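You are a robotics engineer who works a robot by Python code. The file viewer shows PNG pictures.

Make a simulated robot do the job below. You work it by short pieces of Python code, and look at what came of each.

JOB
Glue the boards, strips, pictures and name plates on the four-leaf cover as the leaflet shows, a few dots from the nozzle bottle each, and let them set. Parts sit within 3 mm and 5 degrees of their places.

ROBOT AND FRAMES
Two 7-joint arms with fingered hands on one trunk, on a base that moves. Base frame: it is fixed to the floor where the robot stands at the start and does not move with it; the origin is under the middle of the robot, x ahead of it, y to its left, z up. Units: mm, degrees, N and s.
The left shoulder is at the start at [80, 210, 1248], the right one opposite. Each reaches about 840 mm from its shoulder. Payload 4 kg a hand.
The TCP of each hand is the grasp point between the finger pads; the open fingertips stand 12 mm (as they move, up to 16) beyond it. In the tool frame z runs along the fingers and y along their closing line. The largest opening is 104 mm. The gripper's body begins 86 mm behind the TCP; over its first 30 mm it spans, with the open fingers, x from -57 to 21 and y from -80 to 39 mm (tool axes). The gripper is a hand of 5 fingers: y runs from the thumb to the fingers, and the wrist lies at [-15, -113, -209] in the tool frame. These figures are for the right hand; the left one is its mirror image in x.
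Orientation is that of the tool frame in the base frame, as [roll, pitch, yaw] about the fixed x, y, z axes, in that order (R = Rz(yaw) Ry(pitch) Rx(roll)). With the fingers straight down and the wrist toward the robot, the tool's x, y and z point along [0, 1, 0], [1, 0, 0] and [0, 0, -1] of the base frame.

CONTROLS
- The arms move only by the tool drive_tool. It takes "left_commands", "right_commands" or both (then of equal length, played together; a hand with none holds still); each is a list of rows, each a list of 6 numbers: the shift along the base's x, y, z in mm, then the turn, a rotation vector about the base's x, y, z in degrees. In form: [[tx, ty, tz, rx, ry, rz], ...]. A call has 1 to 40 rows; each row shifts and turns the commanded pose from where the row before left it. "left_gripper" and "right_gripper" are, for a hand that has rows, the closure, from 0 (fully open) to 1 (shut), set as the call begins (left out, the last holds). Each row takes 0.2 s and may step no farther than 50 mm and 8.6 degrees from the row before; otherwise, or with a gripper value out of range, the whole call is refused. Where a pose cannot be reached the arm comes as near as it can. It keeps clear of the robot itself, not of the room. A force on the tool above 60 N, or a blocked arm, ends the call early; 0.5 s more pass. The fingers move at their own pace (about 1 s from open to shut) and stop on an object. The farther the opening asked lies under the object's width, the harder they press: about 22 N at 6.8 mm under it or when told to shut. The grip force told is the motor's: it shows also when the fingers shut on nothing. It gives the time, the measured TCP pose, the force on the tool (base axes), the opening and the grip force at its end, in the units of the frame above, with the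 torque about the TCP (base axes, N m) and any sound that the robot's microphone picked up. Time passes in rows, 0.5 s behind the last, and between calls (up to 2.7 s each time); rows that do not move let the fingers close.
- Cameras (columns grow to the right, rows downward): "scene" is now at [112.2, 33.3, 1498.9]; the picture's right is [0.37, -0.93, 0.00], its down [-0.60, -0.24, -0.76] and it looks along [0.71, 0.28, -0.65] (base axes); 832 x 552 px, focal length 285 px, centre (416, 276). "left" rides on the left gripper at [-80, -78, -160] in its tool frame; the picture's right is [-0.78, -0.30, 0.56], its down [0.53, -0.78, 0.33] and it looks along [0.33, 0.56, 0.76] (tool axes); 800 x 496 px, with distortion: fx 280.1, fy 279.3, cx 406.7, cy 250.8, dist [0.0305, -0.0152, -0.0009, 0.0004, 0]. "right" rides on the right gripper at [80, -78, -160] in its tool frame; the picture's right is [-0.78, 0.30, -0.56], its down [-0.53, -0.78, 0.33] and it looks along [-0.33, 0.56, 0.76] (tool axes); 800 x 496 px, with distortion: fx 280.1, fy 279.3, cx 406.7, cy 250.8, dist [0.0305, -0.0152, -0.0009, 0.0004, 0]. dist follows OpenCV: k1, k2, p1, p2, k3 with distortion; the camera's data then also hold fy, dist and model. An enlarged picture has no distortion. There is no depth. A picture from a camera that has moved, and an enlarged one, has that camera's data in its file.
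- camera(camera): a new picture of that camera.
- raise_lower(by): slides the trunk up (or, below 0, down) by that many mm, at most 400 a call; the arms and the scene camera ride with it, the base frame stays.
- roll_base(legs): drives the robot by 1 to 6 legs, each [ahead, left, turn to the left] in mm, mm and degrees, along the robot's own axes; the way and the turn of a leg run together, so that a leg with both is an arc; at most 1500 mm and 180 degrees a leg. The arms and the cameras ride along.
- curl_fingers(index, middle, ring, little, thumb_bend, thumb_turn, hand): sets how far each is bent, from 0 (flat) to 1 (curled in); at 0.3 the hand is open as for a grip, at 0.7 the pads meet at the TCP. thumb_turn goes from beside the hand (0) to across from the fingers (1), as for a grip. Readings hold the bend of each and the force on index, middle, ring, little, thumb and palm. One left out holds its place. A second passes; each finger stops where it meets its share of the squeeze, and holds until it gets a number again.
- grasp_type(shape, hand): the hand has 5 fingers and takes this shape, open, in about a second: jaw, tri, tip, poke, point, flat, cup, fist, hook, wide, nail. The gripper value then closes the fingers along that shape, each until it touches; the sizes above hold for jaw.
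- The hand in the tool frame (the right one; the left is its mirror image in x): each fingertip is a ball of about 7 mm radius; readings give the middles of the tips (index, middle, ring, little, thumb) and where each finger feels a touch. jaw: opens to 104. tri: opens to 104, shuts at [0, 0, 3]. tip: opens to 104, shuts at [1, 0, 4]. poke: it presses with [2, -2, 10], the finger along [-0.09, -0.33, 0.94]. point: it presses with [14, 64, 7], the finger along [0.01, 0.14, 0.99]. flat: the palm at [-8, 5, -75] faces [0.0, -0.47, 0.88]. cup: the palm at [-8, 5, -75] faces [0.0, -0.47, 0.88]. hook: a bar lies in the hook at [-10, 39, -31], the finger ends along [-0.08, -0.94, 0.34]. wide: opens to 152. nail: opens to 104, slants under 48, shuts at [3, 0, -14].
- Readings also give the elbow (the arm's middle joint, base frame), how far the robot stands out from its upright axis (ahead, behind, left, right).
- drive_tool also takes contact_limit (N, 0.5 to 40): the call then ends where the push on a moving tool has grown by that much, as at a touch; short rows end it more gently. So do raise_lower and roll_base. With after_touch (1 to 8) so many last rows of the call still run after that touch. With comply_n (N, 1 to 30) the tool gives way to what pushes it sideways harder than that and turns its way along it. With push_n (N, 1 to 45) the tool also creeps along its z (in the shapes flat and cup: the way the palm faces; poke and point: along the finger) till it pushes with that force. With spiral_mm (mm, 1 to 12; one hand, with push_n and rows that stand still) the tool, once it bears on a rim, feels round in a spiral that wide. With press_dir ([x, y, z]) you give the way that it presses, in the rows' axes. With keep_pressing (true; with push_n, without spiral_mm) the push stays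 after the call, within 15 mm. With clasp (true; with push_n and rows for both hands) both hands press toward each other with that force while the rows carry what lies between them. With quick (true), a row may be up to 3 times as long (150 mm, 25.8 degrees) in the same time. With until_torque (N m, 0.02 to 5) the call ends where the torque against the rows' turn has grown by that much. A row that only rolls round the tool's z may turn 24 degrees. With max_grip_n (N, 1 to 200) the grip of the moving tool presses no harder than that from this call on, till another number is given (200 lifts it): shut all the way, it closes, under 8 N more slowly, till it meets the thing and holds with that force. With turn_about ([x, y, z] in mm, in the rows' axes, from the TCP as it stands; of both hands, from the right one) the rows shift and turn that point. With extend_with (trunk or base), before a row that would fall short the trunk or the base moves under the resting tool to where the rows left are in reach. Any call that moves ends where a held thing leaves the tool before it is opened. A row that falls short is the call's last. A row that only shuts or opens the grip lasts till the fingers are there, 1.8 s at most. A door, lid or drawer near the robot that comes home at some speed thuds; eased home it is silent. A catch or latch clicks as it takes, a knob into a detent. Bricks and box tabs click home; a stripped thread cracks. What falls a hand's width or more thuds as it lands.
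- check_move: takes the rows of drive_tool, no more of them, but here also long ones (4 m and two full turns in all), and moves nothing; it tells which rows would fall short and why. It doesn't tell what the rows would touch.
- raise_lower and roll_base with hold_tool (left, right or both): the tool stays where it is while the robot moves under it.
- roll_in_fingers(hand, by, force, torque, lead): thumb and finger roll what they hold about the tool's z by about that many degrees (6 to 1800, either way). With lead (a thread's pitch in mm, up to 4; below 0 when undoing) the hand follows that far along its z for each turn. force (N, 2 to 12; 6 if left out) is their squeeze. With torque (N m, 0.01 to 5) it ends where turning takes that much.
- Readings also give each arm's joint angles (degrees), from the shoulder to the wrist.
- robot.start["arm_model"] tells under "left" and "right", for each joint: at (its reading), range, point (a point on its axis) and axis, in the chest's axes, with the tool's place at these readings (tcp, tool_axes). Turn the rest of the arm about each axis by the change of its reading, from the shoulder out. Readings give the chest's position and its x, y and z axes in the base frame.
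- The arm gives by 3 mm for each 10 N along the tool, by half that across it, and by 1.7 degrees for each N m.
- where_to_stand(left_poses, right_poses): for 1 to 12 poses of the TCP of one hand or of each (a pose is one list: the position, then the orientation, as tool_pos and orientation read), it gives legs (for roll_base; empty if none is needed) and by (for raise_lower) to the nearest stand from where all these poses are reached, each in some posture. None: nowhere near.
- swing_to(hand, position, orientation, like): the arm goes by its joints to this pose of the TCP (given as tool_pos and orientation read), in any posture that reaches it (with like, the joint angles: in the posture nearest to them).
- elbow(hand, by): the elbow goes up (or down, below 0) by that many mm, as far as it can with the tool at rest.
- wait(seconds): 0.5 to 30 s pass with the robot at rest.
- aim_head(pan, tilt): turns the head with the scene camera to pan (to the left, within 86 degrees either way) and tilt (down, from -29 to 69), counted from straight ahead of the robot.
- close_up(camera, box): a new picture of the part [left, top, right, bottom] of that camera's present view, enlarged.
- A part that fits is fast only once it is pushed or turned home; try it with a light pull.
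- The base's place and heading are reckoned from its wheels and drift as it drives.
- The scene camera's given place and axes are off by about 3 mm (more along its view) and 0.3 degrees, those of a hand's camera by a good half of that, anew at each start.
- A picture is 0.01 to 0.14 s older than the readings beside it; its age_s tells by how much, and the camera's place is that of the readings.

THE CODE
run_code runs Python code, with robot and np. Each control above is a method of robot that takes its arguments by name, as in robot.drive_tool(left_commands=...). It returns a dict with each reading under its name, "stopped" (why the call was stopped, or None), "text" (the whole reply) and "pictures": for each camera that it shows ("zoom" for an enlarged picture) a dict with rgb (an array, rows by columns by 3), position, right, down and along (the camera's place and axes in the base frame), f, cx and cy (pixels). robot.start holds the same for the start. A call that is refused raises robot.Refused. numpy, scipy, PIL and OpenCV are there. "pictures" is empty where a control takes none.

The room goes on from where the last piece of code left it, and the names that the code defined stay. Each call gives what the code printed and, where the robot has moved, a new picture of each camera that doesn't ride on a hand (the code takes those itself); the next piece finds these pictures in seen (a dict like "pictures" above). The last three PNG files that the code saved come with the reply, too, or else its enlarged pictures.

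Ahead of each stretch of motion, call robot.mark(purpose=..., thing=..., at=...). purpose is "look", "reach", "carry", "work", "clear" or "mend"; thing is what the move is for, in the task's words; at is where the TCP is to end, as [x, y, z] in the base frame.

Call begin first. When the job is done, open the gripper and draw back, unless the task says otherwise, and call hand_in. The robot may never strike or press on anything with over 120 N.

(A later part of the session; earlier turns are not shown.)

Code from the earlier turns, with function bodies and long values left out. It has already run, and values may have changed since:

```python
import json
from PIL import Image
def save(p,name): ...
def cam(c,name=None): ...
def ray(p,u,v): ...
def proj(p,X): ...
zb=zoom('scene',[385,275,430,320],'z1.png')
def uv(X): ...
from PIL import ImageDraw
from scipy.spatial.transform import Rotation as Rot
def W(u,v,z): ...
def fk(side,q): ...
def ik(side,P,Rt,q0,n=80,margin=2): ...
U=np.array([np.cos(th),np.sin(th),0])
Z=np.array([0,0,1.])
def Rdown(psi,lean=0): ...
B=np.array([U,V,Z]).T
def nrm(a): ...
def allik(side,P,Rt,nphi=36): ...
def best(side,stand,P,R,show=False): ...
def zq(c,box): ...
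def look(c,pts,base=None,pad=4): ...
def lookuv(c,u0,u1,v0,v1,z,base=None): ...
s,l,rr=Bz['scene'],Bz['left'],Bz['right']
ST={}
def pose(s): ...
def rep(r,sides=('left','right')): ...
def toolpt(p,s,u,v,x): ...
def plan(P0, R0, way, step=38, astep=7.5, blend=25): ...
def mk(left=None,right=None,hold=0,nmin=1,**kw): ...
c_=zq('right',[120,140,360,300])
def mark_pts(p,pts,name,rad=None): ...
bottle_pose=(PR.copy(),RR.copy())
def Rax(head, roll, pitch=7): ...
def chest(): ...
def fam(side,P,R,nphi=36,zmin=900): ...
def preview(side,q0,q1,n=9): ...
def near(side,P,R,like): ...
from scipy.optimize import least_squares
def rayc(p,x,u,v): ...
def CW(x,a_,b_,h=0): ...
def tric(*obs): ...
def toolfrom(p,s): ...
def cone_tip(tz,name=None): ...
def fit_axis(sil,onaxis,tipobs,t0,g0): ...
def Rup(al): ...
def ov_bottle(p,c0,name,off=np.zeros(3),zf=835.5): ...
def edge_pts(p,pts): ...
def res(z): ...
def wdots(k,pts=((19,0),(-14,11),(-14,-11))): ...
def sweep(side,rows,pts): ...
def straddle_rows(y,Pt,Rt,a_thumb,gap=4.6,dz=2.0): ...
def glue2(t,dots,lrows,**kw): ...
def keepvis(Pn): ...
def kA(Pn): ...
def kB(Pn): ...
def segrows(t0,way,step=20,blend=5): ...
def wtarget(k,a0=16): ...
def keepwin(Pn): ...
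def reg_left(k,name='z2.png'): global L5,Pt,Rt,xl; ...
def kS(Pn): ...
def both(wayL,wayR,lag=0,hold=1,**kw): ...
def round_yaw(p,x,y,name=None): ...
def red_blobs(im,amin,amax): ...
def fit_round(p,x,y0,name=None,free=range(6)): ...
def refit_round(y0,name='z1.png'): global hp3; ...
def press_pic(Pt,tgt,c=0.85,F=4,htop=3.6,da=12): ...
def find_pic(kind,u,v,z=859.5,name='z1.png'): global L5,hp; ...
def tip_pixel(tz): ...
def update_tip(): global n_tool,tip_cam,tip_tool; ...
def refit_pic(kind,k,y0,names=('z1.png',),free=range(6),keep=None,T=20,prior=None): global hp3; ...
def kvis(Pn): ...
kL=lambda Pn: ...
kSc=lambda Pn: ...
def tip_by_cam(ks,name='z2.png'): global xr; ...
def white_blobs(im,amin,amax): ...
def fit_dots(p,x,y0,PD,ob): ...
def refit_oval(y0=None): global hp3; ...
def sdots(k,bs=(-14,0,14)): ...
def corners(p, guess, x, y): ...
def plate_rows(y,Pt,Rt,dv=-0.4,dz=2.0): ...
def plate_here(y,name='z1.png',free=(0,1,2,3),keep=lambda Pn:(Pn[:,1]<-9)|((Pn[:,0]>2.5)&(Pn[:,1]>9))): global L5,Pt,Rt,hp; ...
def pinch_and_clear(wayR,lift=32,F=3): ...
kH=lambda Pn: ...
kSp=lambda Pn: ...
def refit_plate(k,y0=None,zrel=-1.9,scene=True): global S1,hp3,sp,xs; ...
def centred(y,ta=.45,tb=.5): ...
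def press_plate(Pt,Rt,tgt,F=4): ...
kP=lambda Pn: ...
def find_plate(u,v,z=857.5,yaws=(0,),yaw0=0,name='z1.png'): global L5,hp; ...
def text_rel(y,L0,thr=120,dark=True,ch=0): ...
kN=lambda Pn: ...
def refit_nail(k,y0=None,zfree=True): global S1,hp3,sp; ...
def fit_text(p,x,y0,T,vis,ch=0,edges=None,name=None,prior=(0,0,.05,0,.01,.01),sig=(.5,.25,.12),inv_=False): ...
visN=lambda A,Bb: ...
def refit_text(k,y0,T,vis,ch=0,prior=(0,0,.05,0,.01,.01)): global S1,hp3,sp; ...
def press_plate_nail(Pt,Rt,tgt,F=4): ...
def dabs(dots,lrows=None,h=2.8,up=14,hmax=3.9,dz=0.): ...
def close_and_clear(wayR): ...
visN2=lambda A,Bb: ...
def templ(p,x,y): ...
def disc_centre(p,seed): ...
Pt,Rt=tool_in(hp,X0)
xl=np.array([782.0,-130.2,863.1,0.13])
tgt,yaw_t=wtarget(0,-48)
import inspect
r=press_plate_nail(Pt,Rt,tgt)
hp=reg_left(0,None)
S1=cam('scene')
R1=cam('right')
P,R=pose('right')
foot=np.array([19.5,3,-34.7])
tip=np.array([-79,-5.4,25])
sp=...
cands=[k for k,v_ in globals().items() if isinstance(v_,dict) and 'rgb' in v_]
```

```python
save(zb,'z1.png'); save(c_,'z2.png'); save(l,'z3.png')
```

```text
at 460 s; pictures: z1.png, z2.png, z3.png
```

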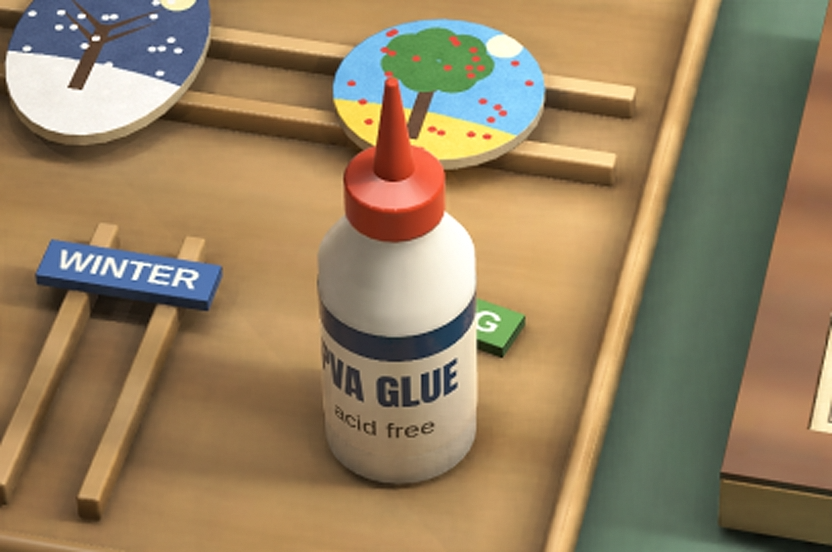

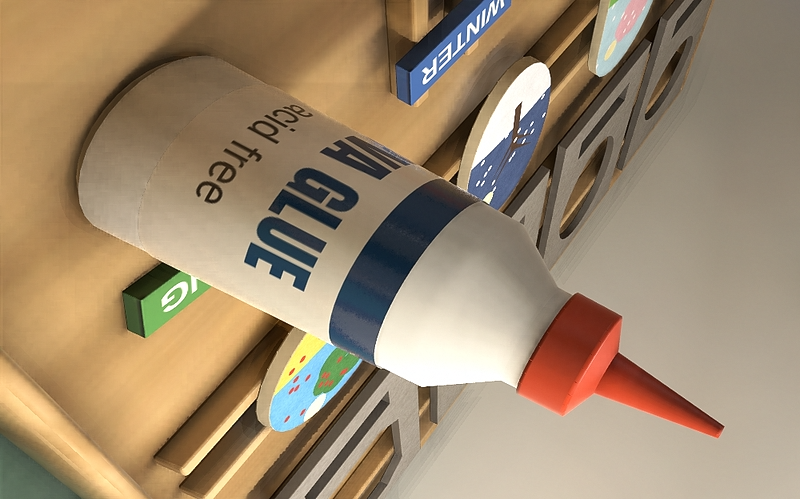

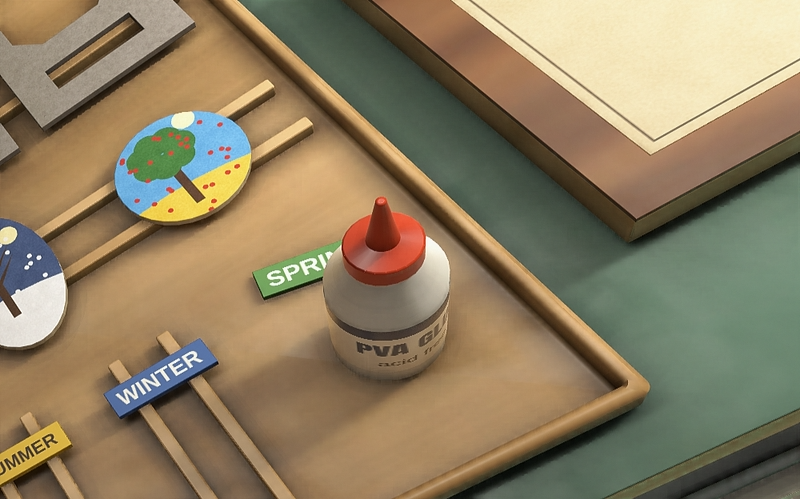

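```python
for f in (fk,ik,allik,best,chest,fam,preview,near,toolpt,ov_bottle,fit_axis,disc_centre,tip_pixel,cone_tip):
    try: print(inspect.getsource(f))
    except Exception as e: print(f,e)
print(json.dumps(robot.start['arm_model']['right'])[:2500])
print(ST['chest position'],ST['chest axes'],ST['trunk travel left (down, up)'],ST['right_elbow'],ST['left_elbow'])
print(ST['text'])
```

```text
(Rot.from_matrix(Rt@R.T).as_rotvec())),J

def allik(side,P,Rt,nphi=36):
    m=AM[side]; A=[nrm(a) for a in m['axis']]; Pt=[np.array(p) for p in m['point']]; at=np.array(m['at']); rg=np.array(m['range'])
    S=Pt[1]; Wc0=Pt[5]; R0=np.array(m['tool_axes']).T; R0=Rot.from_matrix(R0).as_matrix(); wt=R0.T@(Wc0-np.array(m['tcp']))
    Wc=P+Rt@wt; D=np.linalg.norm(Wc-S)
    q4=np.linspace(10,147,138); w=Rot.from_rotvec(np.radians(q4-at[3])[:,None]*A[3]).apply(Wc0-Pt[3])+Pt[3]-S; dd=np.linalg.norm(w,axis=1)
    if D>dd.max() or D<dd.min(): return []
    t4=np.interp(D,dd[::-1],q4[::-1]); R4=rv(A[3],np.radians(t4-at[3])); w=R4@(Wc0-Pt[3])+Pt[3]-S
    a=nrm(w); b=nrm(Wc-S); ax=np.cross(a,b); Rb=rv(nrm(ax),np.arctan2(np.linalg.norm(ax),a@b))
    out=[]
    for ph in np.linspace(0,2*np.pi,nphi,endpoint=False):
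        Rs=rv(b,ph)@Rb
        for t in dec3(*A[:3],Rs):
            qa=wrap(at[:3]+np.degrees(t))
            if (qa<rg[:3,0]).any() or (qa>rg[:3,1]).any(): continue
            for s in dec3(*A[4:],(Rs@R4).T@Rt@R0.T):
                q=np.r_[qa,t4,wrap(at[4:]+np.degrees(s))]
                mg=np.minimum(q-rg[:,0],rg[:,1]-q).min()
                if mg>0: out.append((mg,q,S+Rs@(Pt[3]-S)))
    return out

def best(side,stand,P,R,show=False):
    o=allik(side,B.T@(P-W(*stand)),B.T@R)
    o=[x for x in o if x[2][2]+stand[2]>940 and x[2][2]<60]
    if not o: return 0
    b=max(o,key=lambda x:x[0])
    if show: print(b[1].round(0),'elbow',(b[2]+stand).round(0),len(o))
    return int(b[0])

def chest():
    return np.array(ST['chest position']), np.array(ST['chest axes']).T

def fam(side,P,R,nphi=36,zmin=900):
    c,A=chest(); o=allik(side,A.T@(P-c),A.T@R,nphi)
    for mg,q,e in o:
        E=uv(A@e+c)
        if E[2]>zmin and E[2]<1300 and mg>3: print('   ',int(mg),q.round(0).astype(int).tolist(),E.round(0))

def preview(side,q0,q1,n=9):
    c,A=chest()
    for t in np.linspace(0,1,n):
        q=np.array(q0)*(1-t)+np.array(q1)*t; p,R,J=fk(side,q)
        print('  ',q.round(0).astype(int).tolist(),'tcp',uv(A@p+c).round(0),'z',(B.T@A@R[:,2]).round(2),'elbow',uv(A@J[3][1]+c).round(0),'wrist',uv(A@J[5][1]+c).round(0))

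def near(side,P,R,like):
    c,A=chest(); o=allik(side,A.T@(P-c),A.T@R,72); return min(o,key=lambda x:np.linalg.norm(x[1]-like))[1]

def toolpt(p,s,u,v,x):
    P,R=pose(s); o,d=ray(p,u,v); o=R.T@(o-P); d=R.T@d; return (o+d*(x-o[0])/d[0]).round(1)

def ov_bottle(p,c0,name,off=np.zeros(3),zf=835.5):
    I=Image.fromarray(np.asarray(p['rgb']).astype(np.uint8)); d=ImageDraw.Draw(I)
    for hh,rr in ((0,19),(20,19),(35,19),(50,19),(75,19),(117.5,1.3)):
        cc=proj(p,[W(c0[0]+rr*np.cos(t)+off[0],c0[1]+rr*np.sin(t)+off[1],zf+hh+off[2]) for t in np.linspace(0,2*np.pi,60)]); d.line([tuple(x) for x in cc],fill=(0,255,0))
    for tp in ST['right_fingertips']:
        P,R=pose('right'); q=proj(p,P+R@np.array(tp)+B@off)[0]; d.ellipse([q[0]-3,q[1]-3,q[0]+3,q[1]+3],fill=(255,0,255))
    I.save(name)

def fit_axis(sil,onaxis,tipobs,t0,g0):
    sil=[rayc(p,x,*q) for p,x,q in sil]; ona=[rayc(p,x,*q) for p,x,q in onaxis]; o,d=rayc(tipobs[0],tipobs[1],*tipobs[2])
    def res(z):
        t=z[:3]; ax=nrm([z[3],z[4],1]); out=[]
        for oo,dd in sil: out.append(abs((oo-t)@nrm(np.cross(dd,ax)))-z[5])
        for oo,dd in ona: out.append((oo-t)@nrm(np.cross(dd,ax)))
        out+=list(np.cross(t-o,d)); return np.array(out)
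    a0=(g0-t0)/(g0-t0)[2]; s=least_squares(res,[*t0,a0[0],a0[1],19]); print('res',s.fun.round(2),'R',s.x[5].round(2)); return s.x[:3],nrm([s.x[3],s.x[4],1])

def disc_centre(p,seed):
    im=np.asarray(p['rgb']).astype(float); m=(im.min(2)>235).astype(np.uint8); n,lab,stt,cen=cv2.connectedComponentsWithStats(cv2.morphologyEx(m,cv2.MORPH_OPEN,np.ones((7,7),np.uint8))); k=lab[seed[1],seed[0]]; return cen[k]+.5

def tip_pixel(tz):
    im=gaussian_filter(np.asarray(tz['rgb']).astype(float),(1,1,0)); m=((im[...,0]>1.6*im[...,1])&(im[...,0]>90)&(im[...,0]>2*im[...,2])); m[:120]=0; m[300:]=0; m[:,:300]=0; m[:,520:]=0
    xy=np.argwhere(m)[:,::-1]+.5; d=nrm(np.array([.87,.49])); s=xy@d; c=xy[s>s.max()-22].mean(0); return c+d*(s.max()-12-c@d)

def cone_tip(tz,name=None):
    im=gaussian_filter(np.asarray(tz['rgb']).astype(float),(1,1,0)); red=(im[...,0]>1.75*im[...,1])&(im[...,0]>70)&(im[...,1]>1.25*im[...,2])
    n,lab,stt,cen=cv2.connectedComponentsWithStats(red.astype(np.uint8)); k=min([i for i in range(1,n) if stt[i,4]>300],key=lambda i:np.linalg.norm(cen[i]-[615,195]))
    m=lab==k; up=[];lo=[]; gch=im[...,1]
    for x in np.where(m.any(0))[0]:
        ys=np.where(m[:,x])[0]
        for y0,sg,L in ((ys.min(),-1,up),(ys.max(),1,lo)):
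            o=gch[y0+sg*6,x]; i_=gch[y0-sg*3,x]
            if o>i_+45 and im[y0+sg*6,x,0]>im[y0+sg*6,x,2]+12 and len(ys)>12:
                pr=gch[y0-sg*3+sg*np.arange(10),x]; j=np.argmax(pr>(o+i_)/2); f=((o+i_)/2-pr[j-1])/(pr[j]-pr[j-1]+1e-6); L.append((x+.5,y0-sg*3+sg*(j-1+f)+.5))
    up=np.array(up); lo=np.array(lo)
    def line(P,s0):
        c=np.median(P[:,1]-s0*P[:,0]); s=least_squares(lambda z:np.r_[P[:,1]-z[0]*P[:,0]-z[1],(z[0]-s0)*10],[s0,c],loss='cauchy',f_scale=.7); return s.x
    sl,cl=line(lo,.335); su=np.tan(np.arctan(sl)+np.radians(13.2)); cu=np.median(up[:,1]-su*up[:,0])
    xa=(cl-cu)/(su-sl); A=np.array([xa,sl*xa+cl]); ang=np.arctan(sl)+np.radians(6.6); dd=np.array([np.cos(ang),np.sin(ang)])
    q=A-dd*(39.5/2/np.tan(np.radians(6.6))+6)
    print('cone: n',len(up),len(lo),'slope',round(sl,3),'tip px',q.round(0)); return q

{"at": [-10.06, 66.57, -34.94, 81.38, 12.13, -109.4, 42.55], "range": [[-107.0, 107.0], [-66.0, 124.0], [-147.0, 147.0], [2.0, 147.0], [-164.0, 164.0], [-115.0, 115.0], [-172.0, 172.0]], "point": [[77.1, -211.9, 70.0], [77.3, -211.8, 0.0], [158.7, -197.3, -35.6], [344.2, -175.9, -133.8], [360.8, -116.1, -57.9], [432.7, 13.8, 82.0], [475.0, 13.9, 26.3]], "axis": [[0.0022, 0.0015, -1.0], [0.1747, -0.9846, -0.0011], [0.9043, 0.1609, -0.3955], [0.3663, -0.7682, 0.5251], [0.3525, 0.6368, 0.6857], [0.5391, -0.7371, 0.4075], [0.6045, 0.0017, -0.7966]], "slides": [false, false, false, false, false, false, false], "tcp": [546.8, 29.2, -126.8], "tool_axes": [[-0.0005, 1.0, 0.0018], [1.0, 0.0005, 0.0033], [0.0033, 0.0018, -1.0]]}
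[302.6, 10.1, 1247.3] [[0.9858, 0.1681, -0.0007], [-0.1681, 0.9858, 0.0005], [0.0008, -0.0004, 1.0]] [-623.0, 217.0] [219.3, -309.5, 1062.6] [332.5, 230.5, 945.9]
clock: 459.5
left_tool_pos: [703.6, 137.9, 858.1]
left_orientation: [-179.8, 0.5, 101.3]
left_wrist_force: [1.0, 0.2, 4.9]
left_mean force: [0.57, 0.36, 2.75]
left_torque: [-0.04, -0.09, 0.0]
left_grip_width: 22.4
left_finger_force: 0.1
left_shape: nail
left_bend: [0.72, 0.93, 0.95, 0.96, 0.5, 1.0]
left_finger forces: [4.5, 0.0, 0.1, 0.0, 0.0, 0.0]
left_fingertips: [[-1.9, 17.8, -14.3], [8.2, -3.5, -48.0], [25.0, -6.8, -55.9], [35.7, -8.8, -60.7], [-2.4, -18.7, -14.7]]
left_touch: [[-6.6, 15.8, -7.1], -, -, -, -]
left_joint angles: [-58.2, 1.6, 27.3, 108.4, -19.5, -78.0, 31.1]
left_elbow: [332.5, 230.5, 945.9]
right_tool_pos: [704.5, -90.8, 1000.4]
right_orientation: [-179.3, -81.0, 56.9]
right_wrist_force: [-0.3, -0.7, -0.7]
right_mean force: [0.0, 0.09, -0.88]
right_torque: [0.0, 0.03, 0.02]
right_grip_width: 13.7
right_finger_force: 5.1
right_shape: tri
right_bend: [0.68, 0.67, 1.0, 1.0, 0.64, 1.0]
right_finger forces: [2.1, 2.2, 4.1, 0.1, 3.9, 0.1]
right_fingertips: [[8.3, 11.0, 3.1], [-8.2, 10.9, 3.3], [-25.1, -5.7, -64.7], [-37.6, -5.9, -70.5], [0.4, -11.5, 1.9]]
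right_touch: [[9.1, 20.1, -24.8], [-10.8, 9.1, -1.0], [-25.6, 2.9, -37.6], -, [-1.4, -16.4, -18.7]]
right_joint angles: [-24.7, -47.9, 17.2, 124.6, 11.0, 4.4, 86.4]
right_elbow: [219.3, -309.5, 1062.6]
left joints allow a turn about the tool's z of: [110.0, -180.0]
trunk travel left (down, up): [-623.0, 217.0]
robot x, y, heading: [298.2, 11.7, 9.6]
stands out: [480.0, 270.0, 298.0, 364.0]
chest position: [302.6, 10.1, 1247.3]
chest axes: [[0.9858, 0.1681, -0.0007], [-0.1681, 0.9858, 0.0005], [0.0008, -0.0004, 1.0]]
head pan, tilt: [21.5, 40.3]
at 460 s; pictures: none, as the robot has not moved
```

```python
P,R=pose('right')
rz=look('right',[P+R@(foot+np.array(d_)) for d_ in ([0,35,35],[0,-35,35],[0,35,-35],[0,-35,-35])],R1)
save(rz,'z2.png')
Pc,Rc=toolfrom(rz,'right'); print(uv(Pc),uv(P))
def tri2(*obs):
    A=np.zeros((3,3)); bb=np.zeros(3); rs=[]
    for p_,px_ in obs:
        o_,d_=ray(p_,*px_); M=np.eye(3)-np.outer(d_,d_); A+=M; bb+=M@o_; rs.append((o_,M))
    X_=np.linalg.solve(A,bb); return X_,[round(float(np.linalg.norm(M@(X_-o_))),1) for o_,M in rs]
# scene offset from known fingertips
mark_pts(sp,[P+R@np.array(t_) for t_ in ST['right_fingertips']],'z1.png',rad=7)
print(disc_centre(sp,(533,288)))
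n_t=nrm(tip-foot)
def Rupright(head,lean=(0,0),n=None):
    # right hand orientation with the bottle axis along Z (or leaned) and the last joint's axis at the given heading
    n=n_t if n is None else n
    a=np.array([0,.6,.8]); e1=nrm(a-(a@n)*n); T=np.array([e1,np.cross(n,e1),n])
    h=Rot.from_euler('z',head,degrees=True).apply(U); M=np.array([h,np.cross(Z,h),Z]).T
    L=Rot.from_rotvec(np.radians(lean[0]*h+lean[1]*np.cross(Z,h))).as_matrix()
    return L@M@T
c,A=chest()
for (u_,v_) in ((700,170),(680,60),(680,-40)):
  for zf in (930,1000,1070):
    out=[]
    for hd in (10,25,40,55,70,85,100):
        Rr=Rupright(hd); Pp=W(u_,v_,zf)-Rr@foot
        o=[x for x in allik('right',A.T@(Pp-c),A.T@Rr,36)]
        o=[(mg,q,uv(A@e+c)) for mg,q,e in o]
        o=[x for x in o if 880<x[2][2]<1320]
        out.append(int(max([x[0] for x in o]+[0])))
    print(u_,v_,zf,out)
```

```text
[ 679.3 -206.1 1000.4] [ 680.2 -204.6 1000.4]
[520.42200479 275.87786851]
700 170 930 [31, 46, 54, 50, 59, 53, 41]
700 170 1000 [39, 53, 60, 54, 70, 69, 58]
700 170 1070 [44, 60, 61, 57, 58, 63, 68]
680 60 930 [41, 44, 52, 57, 60, 52, 44]
680 60 1000 [43, 39, 47, 52, 54, 47, 51]
680 60 1070 [50, 46, 41, 39, 42, 48, 57]
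680 -40 930 [35, 42, 45, 47, 49, 32, 34]
680 -40 1000 [37, 38, 42, 44, 49, 32, 40]
680 -40 1070 [38, 32, 30, 31, 36, 36, 45]
at 460 s; pictures: z2.png, z1.png
```

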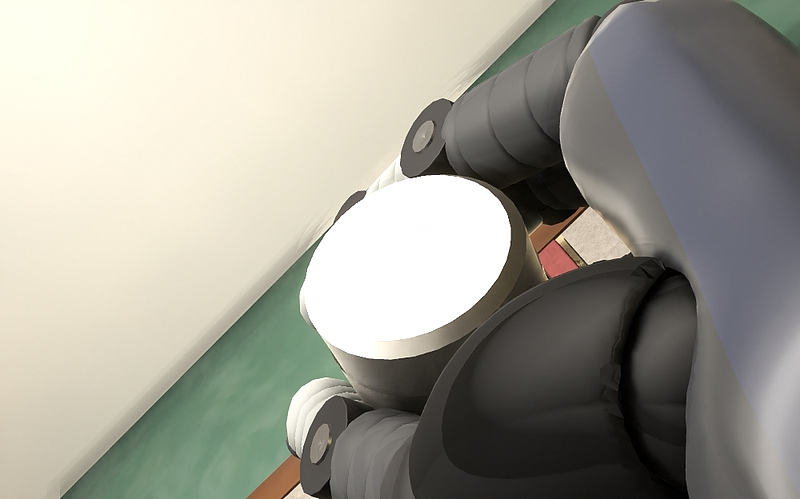

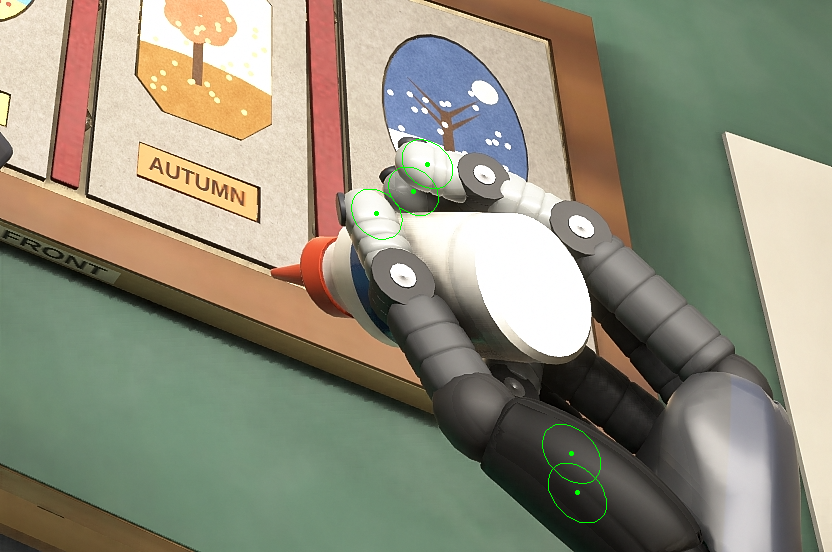

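```python
offS=np.array([0,0,0.])
def circ(c0,n,r,N=60):
    e1=nrm(np.cross(n,[0.3,0.5,0.8])); e2=np.cross(n,e1); t=np.linspace(0,2*np.pi,N); return c0+r*(np.cos(t)[:,None]*e1+np.sin(t)[:,None]*e2)
PROF=[(0,17),(2,19),(62,19),(80,11.5),(92,11.5),(117.5,1.3)]
def draw_bottle(p,f0,n,name,prof=PROF,extra=()):
    I=Image.fromarray(np.asarray(p['rgb']).astype(np.uint8)); d=ImageDraw.Draw(I)
    for hh,rr in prof: d.line([tuple(x) for x in proj(p,circ(f0+hh*n,n,rr))],fill=(0,255,0))
    for X in extra:
        q=proj(p,X)[0]; d.ellipse([q[0]-3,q[1]-3,q[0]+3,q[1]+3],fill=(255,0,255))
    I.save(name)
ptsR=[(430,175),(470,183),(500,208),(511,240),(500,277),(470,311),(430,333),(390,344),(350,341),(320,324),(306,290),(315,250),(345,213),(385,187)]
ptsS=[(475,250),(483,224),(505,213),(535,219),(565,245),(587,290),(591,318),(580,345),(555,356),(525,343),(497,312),(480,280)]
def res(z):
    f0=z[:3]; n=nrm([-1,z[3],z[4]]); out=[]
    for p_,pp,Pq,Rq in ((rz,ptsR,Pc,Rc),(sp,ptsS,P,R)):
        for q_ in pp:
            o_,d_=ray(p_,*q_); o_=Rq.T@(o_-Pq); d_=Rq.T@d_; X_=o_+d_*((f0-o_)@n)/(d_@n); out.append(np.linalg.norm(X_-f0)-z[5])
    o_,d_=ray(sp,273,272); o_=R.T@(o_-P); d_=R.T@d_; out+=list(np.cross(f0+117.5*n-o_,d_)*2)
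    return np.array(out)
s_=least_squares(res,[*foot,-.08,.6,17]); print(s_.x.round(2),s_.fun.round(1))
foot=s_.x[:3]; n_t=nrm([-1,s_.x[3],s_.x[4]]); tip=foot+117.5*n_t; print(foot.round(1),n_t.round(3),tip.round(1))
draw_bottle(sp,P+R@foot,R@n_t,'z1.png'); draw_bottle(rz,Pc+Rc@foot,Rc@n_t,'z2.png')
for (u_,v_,zf,hd) in ((700,170,950,40),(700,170,950,60),(700,170,980,80),(680,100,960,50)):
    Rr=Rupright(hd); Pp=W(u_,v_,zf)-Rr@foot; print(u_,v_,zf,hd,'cam',uv(Pp+Rr@np.array([80,-78,-160])),'wrist',uv(Pp+Rr@np.array([-15,-113,-209])),'z',(B.T@Rr[:,2]).round(2)); fam('right',Pp,Rr,18)
```

```text
[ 19.68   0.79 -36.32  -0.08   0.6   17.99] [ 2.4  1.5  0.6  0.3 -0.4 -1.4 -2.4 -2.7 -2.7 -2.1 -1.3 -0.   1.   2.
  2.4  1.  -1.3 -2.4 -2.5 -1.5 -0.2  0.6  1.9  2.2  2.2  2.8  0.3  0.3
  0.6]
[ 19.7   0.8 -36.3] [-0.854 -0.071  0.515] [-80.7  -7.6  24.2]
700 170 950 40 cam [621.6  86.5 840.3] wrist [529.2  59.6 898.7] z [ 0.86 -0.    0.52]
    38 [-31, 17, -46, 63, -125, -49, 22] [ 448. -224.  956.]
    14 [-31, 17, -46, 63, 55, 49, -158] [ 448. -224.  956.]
    13 [-71, 13, 9, 63, -150, -42, 33] [ 392. -203.  950.]
    24 [-71, 13, 9, 63, 30, 42, -147] [ 392. -203.  950.]
    24 [77, -19, -123, 63, 1, 39, -131] [ 343. -169.  960.]
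    4 [-103, 19, 57, 63, 1, 39, -131] [ 343. -169.  960.]
    12 [68, -29, -98, 63, 152, -41, 64] [ 307. -125.  983.]
    37 [68, -29, -98, 63, -28, 41, -116] [ 307. -125.  983.]
    26 [69, -39, -81, 63, 127, -48, 76] [ 290.  -78. 1017.]
    26 [69, -39, -81, 63, -53, 48, -104] [ 290.  -78. 1017.]
    16 [73, -49, -67, 63, 106, -58, 81] [ 292.  -34. 1058.]
    16 [73, -49, -67, 63, -74, 58, -99] [ 292.  -34. 1058.]
    7 [79, -58, -53, 63, 88, -68, 83] [ 313.    3. 1100.]
    7 [79, -58, -53, 63, -92, 68, -97] [ 313.    3. 1100.]
    6 [-101, 58, 127, 63, 88, -68, 83] [ 313.    3. 1100.]
    6 [-101, 58, 127, 63, -92, 68, -97] [ 313.    3. 1100.]
    7 [-93, 66, 140, 63, 72, -78, 81] [ 352.   29. 1140.]
    7 [-93, 66, 140, 63, -108, 78, -99] [ 352.   29. 1140.]
    11 [-33, 64, -136, 63, -37, -96, 30] [ 618. -113. 1128.]
    11 [-33, 64, -136, 63, 143, 95, -150] [ 618. -113. 1128.]
    24 [-25, 56, -123, 63, -54, -88, 22] [ 616. -158. 1088.]
    14 [-25, 56, -123, 63, 126, 88, -158] [ 616. -158. 1088.]
    36 [-19, 46, -109, 63, -71, -79, 17] [ 594. -195. 1045.]
    9 [-19, 46, -109, 63, 109, 79, -163] [ 594. -195. 1045.]
    46 [-16, 36, -95, 63, -87, -69, 15] [ 556. -220. 1006.]
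    7 [-16, 36, -95, 63, 93, 69, -165] [ 556. -220. 1006.]
    56 [-17, 26, -76, 63, -105, -58, 17] [ 505. -230.  975.]
    8 [-17, 26, -76, 63, 75, 58, -163] [ 505. -230.  975.]
700 170 950 60 cam [654.8  64.7 840.3] wrist [577.3   7.9 898.7] z [0.81 0.29 0.52]
    7 [-4, 17, -65, 67, -157, -37, 59] [ 458. -262.  957.]
    50 [-4, 17, -65, 67, 23, 37, -121] [ 458. -262.  957.]
    62 [-44, 9, -10, 67, -9, 35, -102] [ 402. -232.  948.]
    22 [85, -14, -123, 67, 141, -40, 94] [ 356. -189.  954.]
    22 [85, -14, -123, 67, -39, 40, -86] [ 356. -189.  954.]
    11 [-95, 14, 57, 67, 141, -40, 94] [ 356. -189.  954.]
    11 [-95, 14, 57, 67, -39, 40, -86] [ 356. -189.  954.]
    33 [74, -25, -96, 67, 118, -48, 104] [ 325. -137.  974.]
    33 [74, -25, -96, 67, -62, 48, -76] [ 325. -137.  974.]
    30 [75, -36, -80, 67, 98, -59, 108] [ 312.  -84. 1006.]
    30 [75, -36, -80, 67, -82, 59, -72] [ 312.  -84. 1006.]
    19 [79, -46, -67, 67, 82, -70, 108] [ 319.  -35. 1046.]
    19 [79, -46, -67, 67, -98, 70, -72] [ 319.  -35. 1046.]
    6 [-101, 46, 113, 67, 82, -70, 108] [ 319.  -35. 1046.]
    6 [-101, 46, 113, 67, -98, 70, -72] [ 319.  -35. 1046.]
    9 [86, -56, -54, 67, 66, -81, 105] [ 345.    3. 1090.]
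    9 [86, -56, -54, 67, -114, 81, -75] [ 345.    3. 1090.]
    13 [-94, 56, 126, 67, 66, -81, 105] [ 345.    3. 1090.]
    13 [-94, 56, 126, 67, -114, 81, -75] [ 345.    3. 1090.]
    9 [-85, 64, 138, 67, 50, -90, 99] [ 387.   26. 1131.]
    9 [-85, 64, 138, 67, -130, 90, -81] [ 387.   26. 1131.]
    6 [-21, 66, -141, 67, -58, -85, 42] [ 644. -159. 1140.]
    6 [-21, 66, -141, 67, 122, 85, -138] [ 644. -159. 1140.]
    18 [-13, 58, -128, 67, -74, -75, 37] [ 637. -208. 1100.]
    18 [-13, 58, -128, 67, 106, 75, -143] [ 637. -208. 1100.]
    30 [-5, 49, -116, 67, -90, -64, 36] [ 611. -246. 1056.]
    27 [-5, 49, -116, 67, 90, 64, -144] [ 611. -246. 1056.]
    43 [0, 38, -103, 67, -108, -53, 38] [ 568. -270. 1015.]
    30 [0, 38, -103, 67, 72, 53, -142] [ 568. -270. 1015.]
    34 [2, 27, -88, 67, -130, -44, 45] [ 515. -275.  980.]
    37 [2, 27, -88, 67, 50, 44, -135] [ 515. -275.  980.]
700 170 980 80 cam [693.5  55.6 870.3] wrist [640.1 -24.3 928.7] z [0.66 0.55 0.52]
    67 [5, 22, -67, 69, -15, 40, -75] [ 482. -278.  966.]
    26 [-21, 14, -26, 69, 138, -45, 119] [ 431. -240.  951.]
    67 [-21, 14, -26, 69, -42, 45, -61] [ 431. -240.  951.]
    38 [-68, 15, 37, 69, 115, -54, 128] [ 390. -189.  953.]
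    38 [-68, 15, 37, 69, -65, 54, -52] [ 390. -189.  953.]
    15 [92, -24, -108, 69, 97, -65, 132] [ 363. -133.  971.]
    15 [92, -24, -108, 69, -83, 65, -48] [ 363. -133.  971.]
    18 [-88, 24, 72, 69, 97, -65, 132] [ 363. -133.  971.]
    18 [-88, 24, 72, 69, -83, 65, -48] [ 363. -133.  971.]
    18 [89, -35, -88, 69, 81, -77, 132] [ 354.  -77. 1003.]
    18 [89, -35, -88, 69, -99, 77, -48] [ 354.  -77. 1003.]
    15 [-91, 35, 92, 69, 81, -77, 132] [ 354.  -77. 1003.]
    15 [-91, 35, 92, 69, -99, 77, -48] [ 354.  -77. 1003.]
    15 [91, -47, -74, 69, 65, -88, 128] [ 363.  -28. 1046.]
    15 [91, -47, -74, 69, -115, 88, -52] [ 363.  -28. 1046.]
    18 [-89, 47, 106, 69, 65, -88, 128] [ 363.  -28. 1046.]
    18 [-89, 47, 106, 69, -115, 88, -52] [ 363.  -28. 1046.]
    8 [97, -57, -61, 69, 48, -97, 122] [ 390.    7. 1093.]
    8 [97, -57, -61, 69, -132, 97, -58] [ 390.    7. 1093.]
    17 [-83, 57, 119, 69, 48, -97, 122] [ 390.    7. 1093.]
    18 [-83, 57, 119, 69, -132, 97, -58] [ 390.    7. 1093.]
    10 [-76, 66, 132, 69, 30, -104, 113] [ 432.   25. 1140.]
    10 [-76, 66, 132, 69, -150, 104, -67] [ 432.   25. 1140.]
    4 [-12, 72, -143, 69, -81, -77, 60] [ 665. -199. 1172.]
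    4 [-12, 72, -143, 69, 99, 77, -120] [ 665. -199. 1172.]
    17 [-4, 65, -129, 69, -97, -65, 60] [ 656. -247. 1130.]
    17 [-4, 65, -129, 69, 83, 65, -120] [ 656. -247. 1130.]
    30 [3, 55, -116, 69, -115, -55, 63] [ 628. -283. 1083.]
    30 [3, 55, -116, 69, 65, 54, -117] [ 628. -283. 1083.]
    26 [9, 44, -103, 69, -137, -45, 72] [ 587. -300. 1036.]
    43 [9, 44, -103, 69, 43, 45, -108] [ 587. -300. 1036.]
    58 [10, 33, -88, 69, 15, 40, -93] [ 536. -299.  995.]
680 100 960 50 cam [617.2   4.2 850.3] wrist [531.  -38.3 908.7] z [0.84 0.15 0.52]
    27 [40, 15, -112, 82, -137, -40, 36] [ 433. -318.  959.]
    28 [40, 15, -112, 82, 43, 40, -144] [ 433. -318.  959.]
    19 [-87, -4, 31, 82, 13, 34, -125] [ 367. -288.  949.]
    5 [25, -11, -66, 82, 158, -35, 79] [ 312. -240.  954.]
    54 [25, -11, -66, 82, -22, 35, -101] [ 312. -240.  954.]
    34 [42, -23, -68, 82, 130, -43, 96] [ 274. -180.  974.]
    42 [42, -23, -68, 82, -50, 43, -84] [ 274. -180.  974.]
    30 [54, -35, -62, 82, 109, -54, 104] [ 258. -116. 1007.]
    30 [54, -35, -62, 82, -71, 54, -76] [ 258. -116. 1007.]
    19 [64, -46, -55, 82, 92, -67, 107] [ 265.  -56. 1048.]
    19 [64, -46, -55, 82, -88, 67, -73] [ 265.  -56. 1048.]
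    9 [75, -56, -47, 82, 77, -80, 106] [ 296.   -6. 1093.]
    9 [75, -56, -47, 82, -103, 80, -74] [ 296.   -6. 1093.]
    3 [-94, 65, 143, 82, 63, -92, 101] [ 345.   26. 1136.]
    3 [-94, 65, 143, 82, -117, 92, -79] [ 345.   26. 1136.]
    10 [-6, 59, -137, 82, -67, -89, 25] [ 644. -234. 1108.]
    10 [-6, 59, -137, 82, 113, 89, -155] [ 644. -234. 1108.]
    19 [4, 50, -128, 82, -81, -76, 22] [ 614. -283. 1063.]
    13 [4, 50, -128, 82, 99, 76, -158] [ 614. -283. 1063.]
    27 [15, 39, -120, 82, -96, -63, 22] [ 564. -316. 1020.]
    13 [15, 39, -120, 82, 84, 63, -158] [ 564. -316. 1020.]
    33 [25, 27, -114, 82, -114, -51, 26] [ 501. -328.  984.]
    17 [25, 27, -114, 82, 66, 51, -154] [ 501. -328.  984.]
at 460 s; pictures: z1.png, z2.png
```

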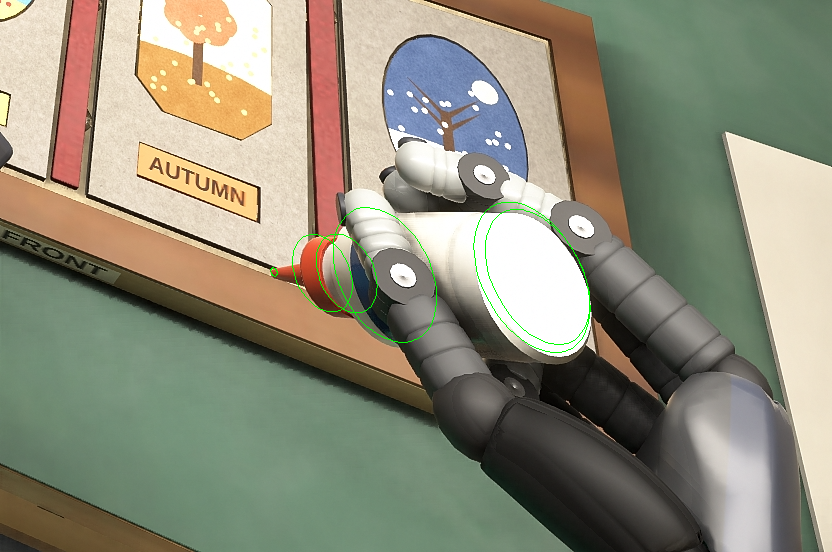

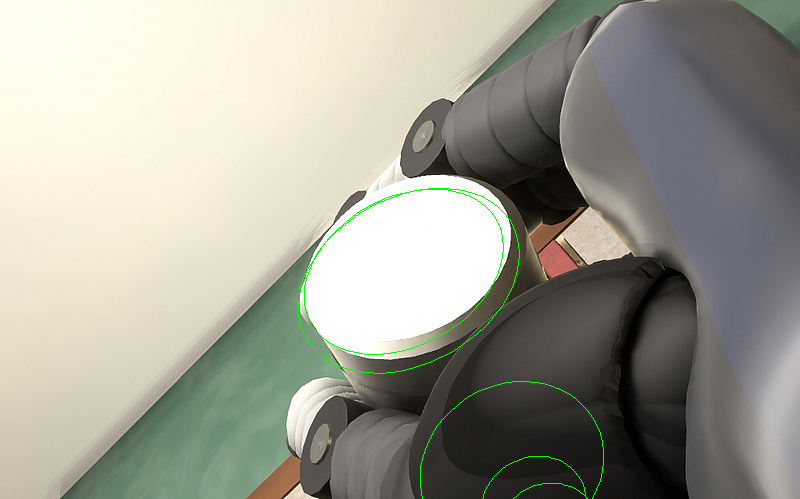

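```python
HF=np.array([695,165,1000.])
Rh=Rupright(58); Ph=W(*HF)-Rh@foot
a_=Rh@np.array([0,.6,.8]); print('pitch',np.degrees(np.arcsin(-a_[2])))
for ro_ in (-20,-23,-26): print(ro_,np.degrees(Rot.from_matrix(Rax(58,ro_,-21.6)@Rh.T).magnitude()))
P,R=pose('right'); print(uv(Ph))
wayR=[]
for t_,hd,ro_,pi_ in ((.18,24,145,4),(.42,37,95,-3),(.66,48,45,-11),(.86,55,3,-18)):
    wayR.append((P+(Ph-P)*t_+Z*20*np.sin(np.pi*t_),Rax(hd,ro_,pi_)))
wayR.append((Ph,Rh))
PLn,RLn=pose('left')
psiH=-25
wayL=[(PLn+Z*45,RLn),(W(750,110,1000),Rdown(-8)),(W(725,215,1135),Rdown(psiH))]
cr=mk(right=wayR)['right_commands']; cl=mk(left=wayL)['left_commands']; print(len(cl),len(cr))
lag=3; n=len(cr)+lag; cl2=mk(left=wayL,nmin=17)['left_commands']; cl2=cl2+[[0]*6]*(n-len(cl2)); cr2=[[0]*6]*lag+cr
print(robot.check_move(left_commands=cl2,right_commands=cr2)['text'][:1500])
sw=sweep('right',cr2,[[0,0,0],tip,foot,[80,-78,-160],[-15,-113,-209]]); swl=sweep('left',cl2,[[0,0,0],[-80,-78,-160]])
for i in range(0,n,2): print(i,sw[i].round(0).astype(int).tolist(),swl[i].round(0).astype(int).tolist())
fam('right',Ph,Rh,18)
for ps in (-70,-45,-25,0,25,50):
    for pp in (W(695,165,1086),W(700,169.5,933)):
        o=[(mg,q,uv(A@e+c)) for mg,q,e in allik('left',A.T@(pp-c),A.T@Rdown(ps),36)]
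        o=[x for x in o if 900<x[2][2]<1320 and x[1][5]<0 and abs(x[1][0])<107]
        if o:
            b_=max(o,key=lambda x:x[0]); print(ps,int(pp[2]),int(b_[0]),b_[1].round(0),b_[2])
        else: print(ps,int(pp[2]),'none')
```

```text
pitch -21.696859871045405
-20 3.2072895059367807
-23 0.22747871945663223
-26 2.795851010642749
[ 714.7  172.3 1035.6]
11 29
every row is in reach
left fingertips at the last pose, as now bent (base frame): [[696.0, 322.0, 1147.0], [678.0, 340.0, 1181.0], [679.0, 356.0, 1189.0], [680.0, 367.0, 1194.0], [661.0, 333.0, 1148.0]]
right fingertips at the last pose, as now bent (base frame): [[680.0, 299.0, 1029.0], [672.0, 296.0, 1043.0], [618.0, 252.0, 1023.0], [609.0, 247.0, 1031.0], [685.0, 277.0, 1036.0]]
0 [[680, -205, 1000], [682, -191, 917], [659, -230, 1026], [525, -261, 1105], [457, -285, 1018]] [[717, 21, 868], [642, -60, 1029]]
2 [[680, -205, 1000], [682, -191, 917], [659, -230, 1026], [525, -261, 1105], [457, -285, 1018]] [[720, 29, 910], [644, -51, 1071]]
4 [[682, -184, 1006], [688, -182, 921], [661, -207, 1033], [525, -239, 1108], [465, -280, 1022]] [[730, 58, 943], [650, -18, 1104]]
6 [[685, -155, 1013], [700, -169, 931], [664, -174, 1043], [525, -207, 1112], [479, -272, 1033]] [[742, 87, 975], [656, 16, 1136]]
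8 [[687, -126, 1019], [713, -155, 944], [664, -142, 1050], [521, -175, 1110], [491, -259, 1042]] [[748, 117, 1009], [658, 50, 1169]]
10 [[690, -101, 1024], [729, -141, 961], [663, -112, 1054], [514, -144, 1098], [498, -241, 1044]] [[742, 144, 1044], [647, 85, 1204]]
12 [[692, -75, 1029], [742, -124, 981], [662, -82, 1056], [509, -117, 1083], [507, -224, 1048]] [[735, 172, 1079], [636, 120, 1239]]
14 [[694, -50, 1034], [754, -102, 1005], [660, -54, 1057], [507, -94, 1067], [515, -205, 1054]] [[729, 199, 1115], [626, 155, 1275]]
16 [[697, -23, 1036], [761, -77, 1028], [659, -25, 1053], [507, -69, 1041], [519, -181, 1048]] [[725, 215, 1135], [620, 176, 1295]]
18 [[699, 3, 1038], [764, -49, 1052], [659, 3, 1047], [513, -48, 1013], [523, -157, 1041]] [[725, 215, 1135], [620, 176, 1295]]
20 [[702, 30, 1040], [763, -17, 1074], [660, 29, 1041], [524, -32, 988], [530, -134, 1034]] [[725, 215, 1135], [620, 176, 1295]]
22 [[704, 57, 1041], [756, 16, 1094], [664, 56, 1033], [540, -15, 962], [534, -109, 1023]] [[725, 215, 1135], [620, 176, 1295]]
24 [[707, 83, 1040], [744, 49, 1108], [669, 82, 1024], [562, 4, 936], [539, -82, 1005]] [[725, 215, 1135], [620, 176, 1295]]
26 [[709, 110, 1039], [730, 84, 1117], [676, 107, 1015], [588, 20, 916], [547, -56, 988]] [[725, 215, 1135], [620, 176, 1295]]
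28 [[712, 140, 1038], [713, 122, 1121], [684, 135, 1007], [615, 40, 901], [555, -26, 969]] [[725, 215, 1135], [620, 176, 1295]]
30 [[714, 166, 1036], [698, 157, 1118], [693, 160, 1001], [641, 58, 892], [564, 2, 952]] [[725, 215, 1135], [620, 176, 1295]]
    24 [5, 19, -77, 79, -140, -30, 43] [ 468. -277.  961.]
    35 [5, 19, -77, 79, 40, 30, -137] [ 468. -277.  961.]
    60 [-29, 8, -28, 79, 2, 25, -111] [ 405. -246.  948.]
    21 [77, -12, -120, 79, 143, -29, 96] [ 350. -201.  952.]
    27 [77, -12, -120, 79, -37, 29, -84] [ 350. -201.  952.]
    4 [-103, 12, 60, 79, 143, -29, 96] [ 350. -201.  952.]
    4 [-103, 12, 60, 79, -37, 29, -84] [ 350. -201.  952.]
    41 [66, -25, -93, 79, 115, -39, 110] [ 309. -146.  974.]
    41 [66, -25, -93, 79, -65, 39, -70] [ 309. -146.  974.]
    28 [67, -37, -79, 79, 96, -51, 115] [ 288.  -88. 1011.]
    28 [67, -37, -79, 79, -84, 51, -65] [ 288.  -88. 1011.]
    16 [72, -49, -68, 79, 81, -64, 114] [ 290.  -34. 1058.]
    16 [72, -49, -68, 79, -99, 64, -66] [ 290.  -34. 1058.]
    5 [80, -61, -56, 79, 67, -76, 111] [ 313.    9. 1110.]
    5 [80, -61, -56, 79, -113, 76, -69] [ 313.    9. 1110.]
    6 [-100, 61, 124, 79, 67, -76, 111] [ 313.    9. 1110.]
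    6 [-100, 61, 124, 79, -113, 76, -69] [ 313.    9. 1110.]
    11 [-91, 71, 135, 79, 52, -87, 104] [ 356.   36. 1161.]
    11 [-91, 71, 135, 79, -128, 87, -76] [ 356.   36. 1161.]
    5 [-21, 75, -142, 79, -51, -88, 37] [ 657. -156. 1185.]
    5 [-21, 75, -142, 79, 129, 88, -143] [ 657. -156. 1185.]
    17 [-11, 66, -130, 79, -66, -77, 30] [ 655. -210. 1137.]
    17 [-11, 66, -130, 79, 114, 77, -150] [ 655. -210. 1137.]
    28 [-3, 55, -118, 79, -80, -65, 26] [ 632. -253. 1085.]
    18 [-3, 55, -118, 79, 100, 65, -154] [ 632. -253. 1085.]
    40 [3, 44, -107, 79, -95, -52, 26] [ 589. -280. 1034.]
    17 [3, 44, -107, 79, 85, 52, -154] [ 589. -280. 1034.]
    50 [7, 31, -94, 79, -114, -40, 30] [ 532. -289.  992.]
    21 [7, 31, -94, 79, 66, 40, -150] [ 532. -289.  992.]
-70 1086 34 [ 72.  84. -75. 109. 110. -75. -34.] [ 446.6  459.1 1210.8]
-70 933 34 [  73.   82. -107.  104.  107.  -48.  -50.] [ 444.3  460.1 1213.7]
-45 1086 27 [ 71.  69. -64. 119.  85. -85.  -3.] [ 448.3  438.2 1134.6]
-45 933 30 [  73.   91. -117.  115.   82.  -28.   -4.] [ 443.1  461.9 1263.6]
-25 1086 20 [ 66.  64. -60. 127.  68. -94.  20.] [ 465.5  419.  1106.3]
-25 933 25 [  79.   76. -110.  122.   50.  -47.   30.] [ 413.5  460.5 1183.5]
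0 1086 15 [ 64.  77. -69. 131.  60. -96.  57.] [ 487.8  438.2 1172.8]
0 933 20 [ 85.  34. -99. 126.  18. -83.  30.] [ 371.7  340.4 1000.9]
25 1086 17 [ 56.  99. -81. 130.  67. -97.  97.] [ 526.5  425.4 1294.9]
25 933 21 [  59.   69. -109.  125.   25.  -91.   95.] [ 502.6  422.6 1146.7]
50 1086 24 [ -82.   98.   82.  123. -107.  -55.   10.] [ 401.  -127.8 1288.3]
50 933 28 [-76.  88. 115. 118. -79. -32.   6.] [ 435.1 -125.8 1243.8]
at 460 s; pictures: scene
```

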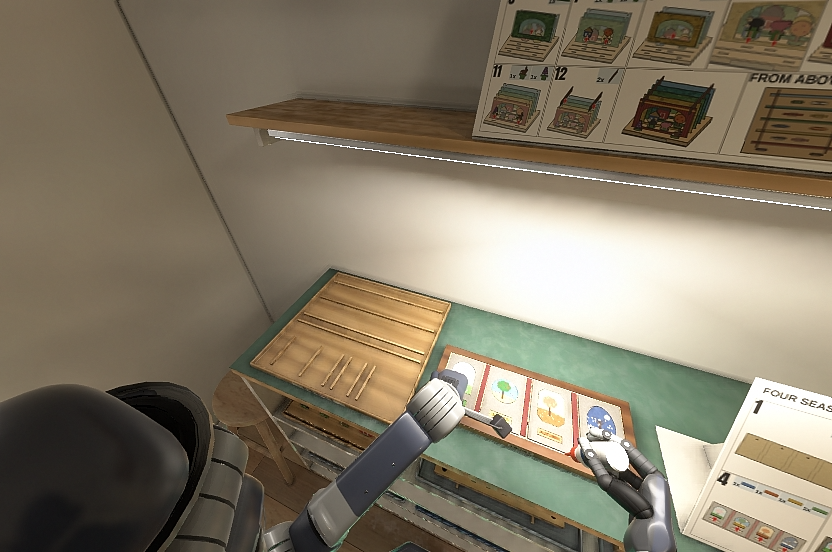

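```python
def RLlean(psi,lean):
    R_=Rdown(psi); return R_@Rot.from_euler('x',-lean,degrees=True).as_matrix()
print((B.T@RLlean(0,20)).round(2))
def Rright_for(nw,head):
    a=np.array([0,.6,.8]); e1=nrm(a-(a@n_t)*n_t); T=np.array([e1,np.cross(n_t,e1),n_t])
    h=Rot.from_euler('z',head,degrees=True).apply(U); h=nrm(h-(h@nw)*nw); return np.array([h,np.cross(nw,h),nw]).T@T
def sols(side,P_,R_):
    return [(mg,q,uv(A@e+c)) for mg,q,e in allik(side,A.T@(P_-c),A.T@R_,48)]
for (u_,v_) in ((700,165),(740,165)):
  for ps in (-35,-55,-75):
    for ln in (0,15,25):
        RL_=RLlean(ps,ln); nw=-RL_[:,2]; hd=70
        Rr=Rright_for(nw,hd); dz_=(Rr@(np.array([80,-78,-160])-foot))[2]; zf=892-dz_
        F_=W(u_,v_,zf); Pp=F_-Rr@foot; PLc=F_+86*nw
        oL=[x for x in sols('left',PLc,RL_) if 900<x[2][2]<1260 and x[1][5]<0 and x[2][1]>170]
        oR=[x for x in sols('right',Pp,Rr) if 900<x[2][2]<1100 and x[1][6]<-40 and x[2][1]<-170]
        bL=max(oL,key=lambda x:x[0]) if oL else None; bR=max(oR,key=lambda x:x[0]) if oR else None
        print(u_,ps,ln,'zf',round(zf),'L',uv(PLc).round(0),bL and (int(bL[0]),bL[1].round(0).astype(int).tolist(),bL[2].round(0).astype(int).tolist()),'R',bR and (int(bR[0]),bR[1].round(0).astype(int).tolist()))
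```

```text
[[ 0.    0.94  0.34]
 [ 1.   -0.    0.  ]
 [ 0.    0.34 -0.94]]
700 -35 0 zf 1002 L [ 700.  165. 1088.] (24, [70, 69, -63, 122, 78, -87, 9], [455, 435, 1131]) R (69, [10, 21, -76, 78, 6, 29, -98])
700 -35 15 zf 987 L [ 682.  178. 1070.] (16, [-90, -48, 112, 131, 75, -79, -9], [358, 387, 1042]) R (70, [11, 21, -75, 76, -9, 28, -98])
700 -35 25 zf 975 L [ 670.  186. 1052.] (15, [-67, -38, 96, 132, 80, -71, -29], [285, 329, 1010]) R (72, [6, 16, -64, 75, -30, 30, -92])
700 -55 0 zf 1002 L [ 700.  165. 1088.] (32, [73, 79, -71, 114, 98, -76, -16], [442, 456, 1184]) R (69, [10, 21, -76, 78, 6, 29, -98])
700 -55 15 zf 979 L [ 687.  183. 1062.] (24, [83, 48, -62, 117, 89, -87, -33], [385, 385, 1039]) R (68, [13, 21, -78, 79, -9, 22, -95])
700 -55 25 zf 961 L [ 679.  195. 1039.] (23, [-83, -38, 111, 115, 95, -84, -48], [336, 346, 1008]) R (68, [13, 21, -79, 79, -18, 17, -96])
700 -75 0 zf 1002 L [ 700.  165. 1088.] (36, [70, 84, -74, 106, 112, -78, -40], [458, 456, 1211]) R (69, [10, 21, -76, 78, 6, 29, -98])
700 -75 15 zf 972 L [ 694.  186. 1055.] (28, [78, 60, -68, 103, 107, -86, -53], [409, 423, 1090]) R (66, [14, 21, -79, 81, -10, 16, -90])
700 -75 25 zf 950 L [ 691.  200. 1028.] (22, [82, 46, -64, 98, 106, -93, -64], [387, 380, 1034]) R (65, [13, 21, -80, 82, -29, 8, -78])
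740 -35 0 zf 1002 L [ 740.  165. 1088.] (32, [66, 74, -67, 114, 79, -80, 7], [474, 439, 1160]) R (69, [3, 24, -65, 71, -2, 31, -88])
740 -35 15 zf 987 L [ 722.  178. 1070.] (23, [80, 50, -65, 124, 71, -78, -9], [395, 392, 1048]) R (67, [3, 24, -64, 70, -15, 32, -90])
740 -35 25 zf 975 L [ 710.  186. 1052.] (21, [-80, -39, 103, 126, 76, -68, -25], [326, 350, 1014]) R (66, [3, 24, -63, 68, -22, 32, -94])
740 -55 0 zf 1002 L [ 740.  165. 1088.] (38, [68, 84, -75, 106, 100, -71, -19], [467, 454, 1214]) R (69, [3, 24, -65, 71, -2, 31, -88])
740 -55 15 zf 979 L [ 727.  183. 1062.] (29, [74, 49, -58, 110, 87, -85, -34], [420, 386, 1045]) R (70, [5, 24, -66, 72, -18, 25, -85])
740 -55 25 zf 961 L [ 719.  195. 1039.] (26, [81, 35, -55, 108, 88, -87, -48], [386, 332, 996]) R (70, [5, 24, -67, 73, -27, 21, -86])
740 -75 0 zf 1002 L [ 740.  165. 1088.] (35, [63, 83, -74, 97, 110, -79, -42], [491, 444, 1208]) R (69, [3, 24, -65, 71, -2, 31, -88])
740 -75 15 zf 972 L [ 734.  186. 1055.] (33, [72, 66, -71, 95, 111, -81, -57], [439, 434, 1120]) R (72, [6, 24, -68, 74, -21, 20, -78])
740 -75 25 zf 950 L [ 731.  200. 1028.] (29, [78, 58, -73, 90, 115, -82, -69], [409, 419, 1084]) R (71, [6, 24, -68, 76, -41, 13, -65])
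at 460 s; pictures: none, as the robot has not moved
```

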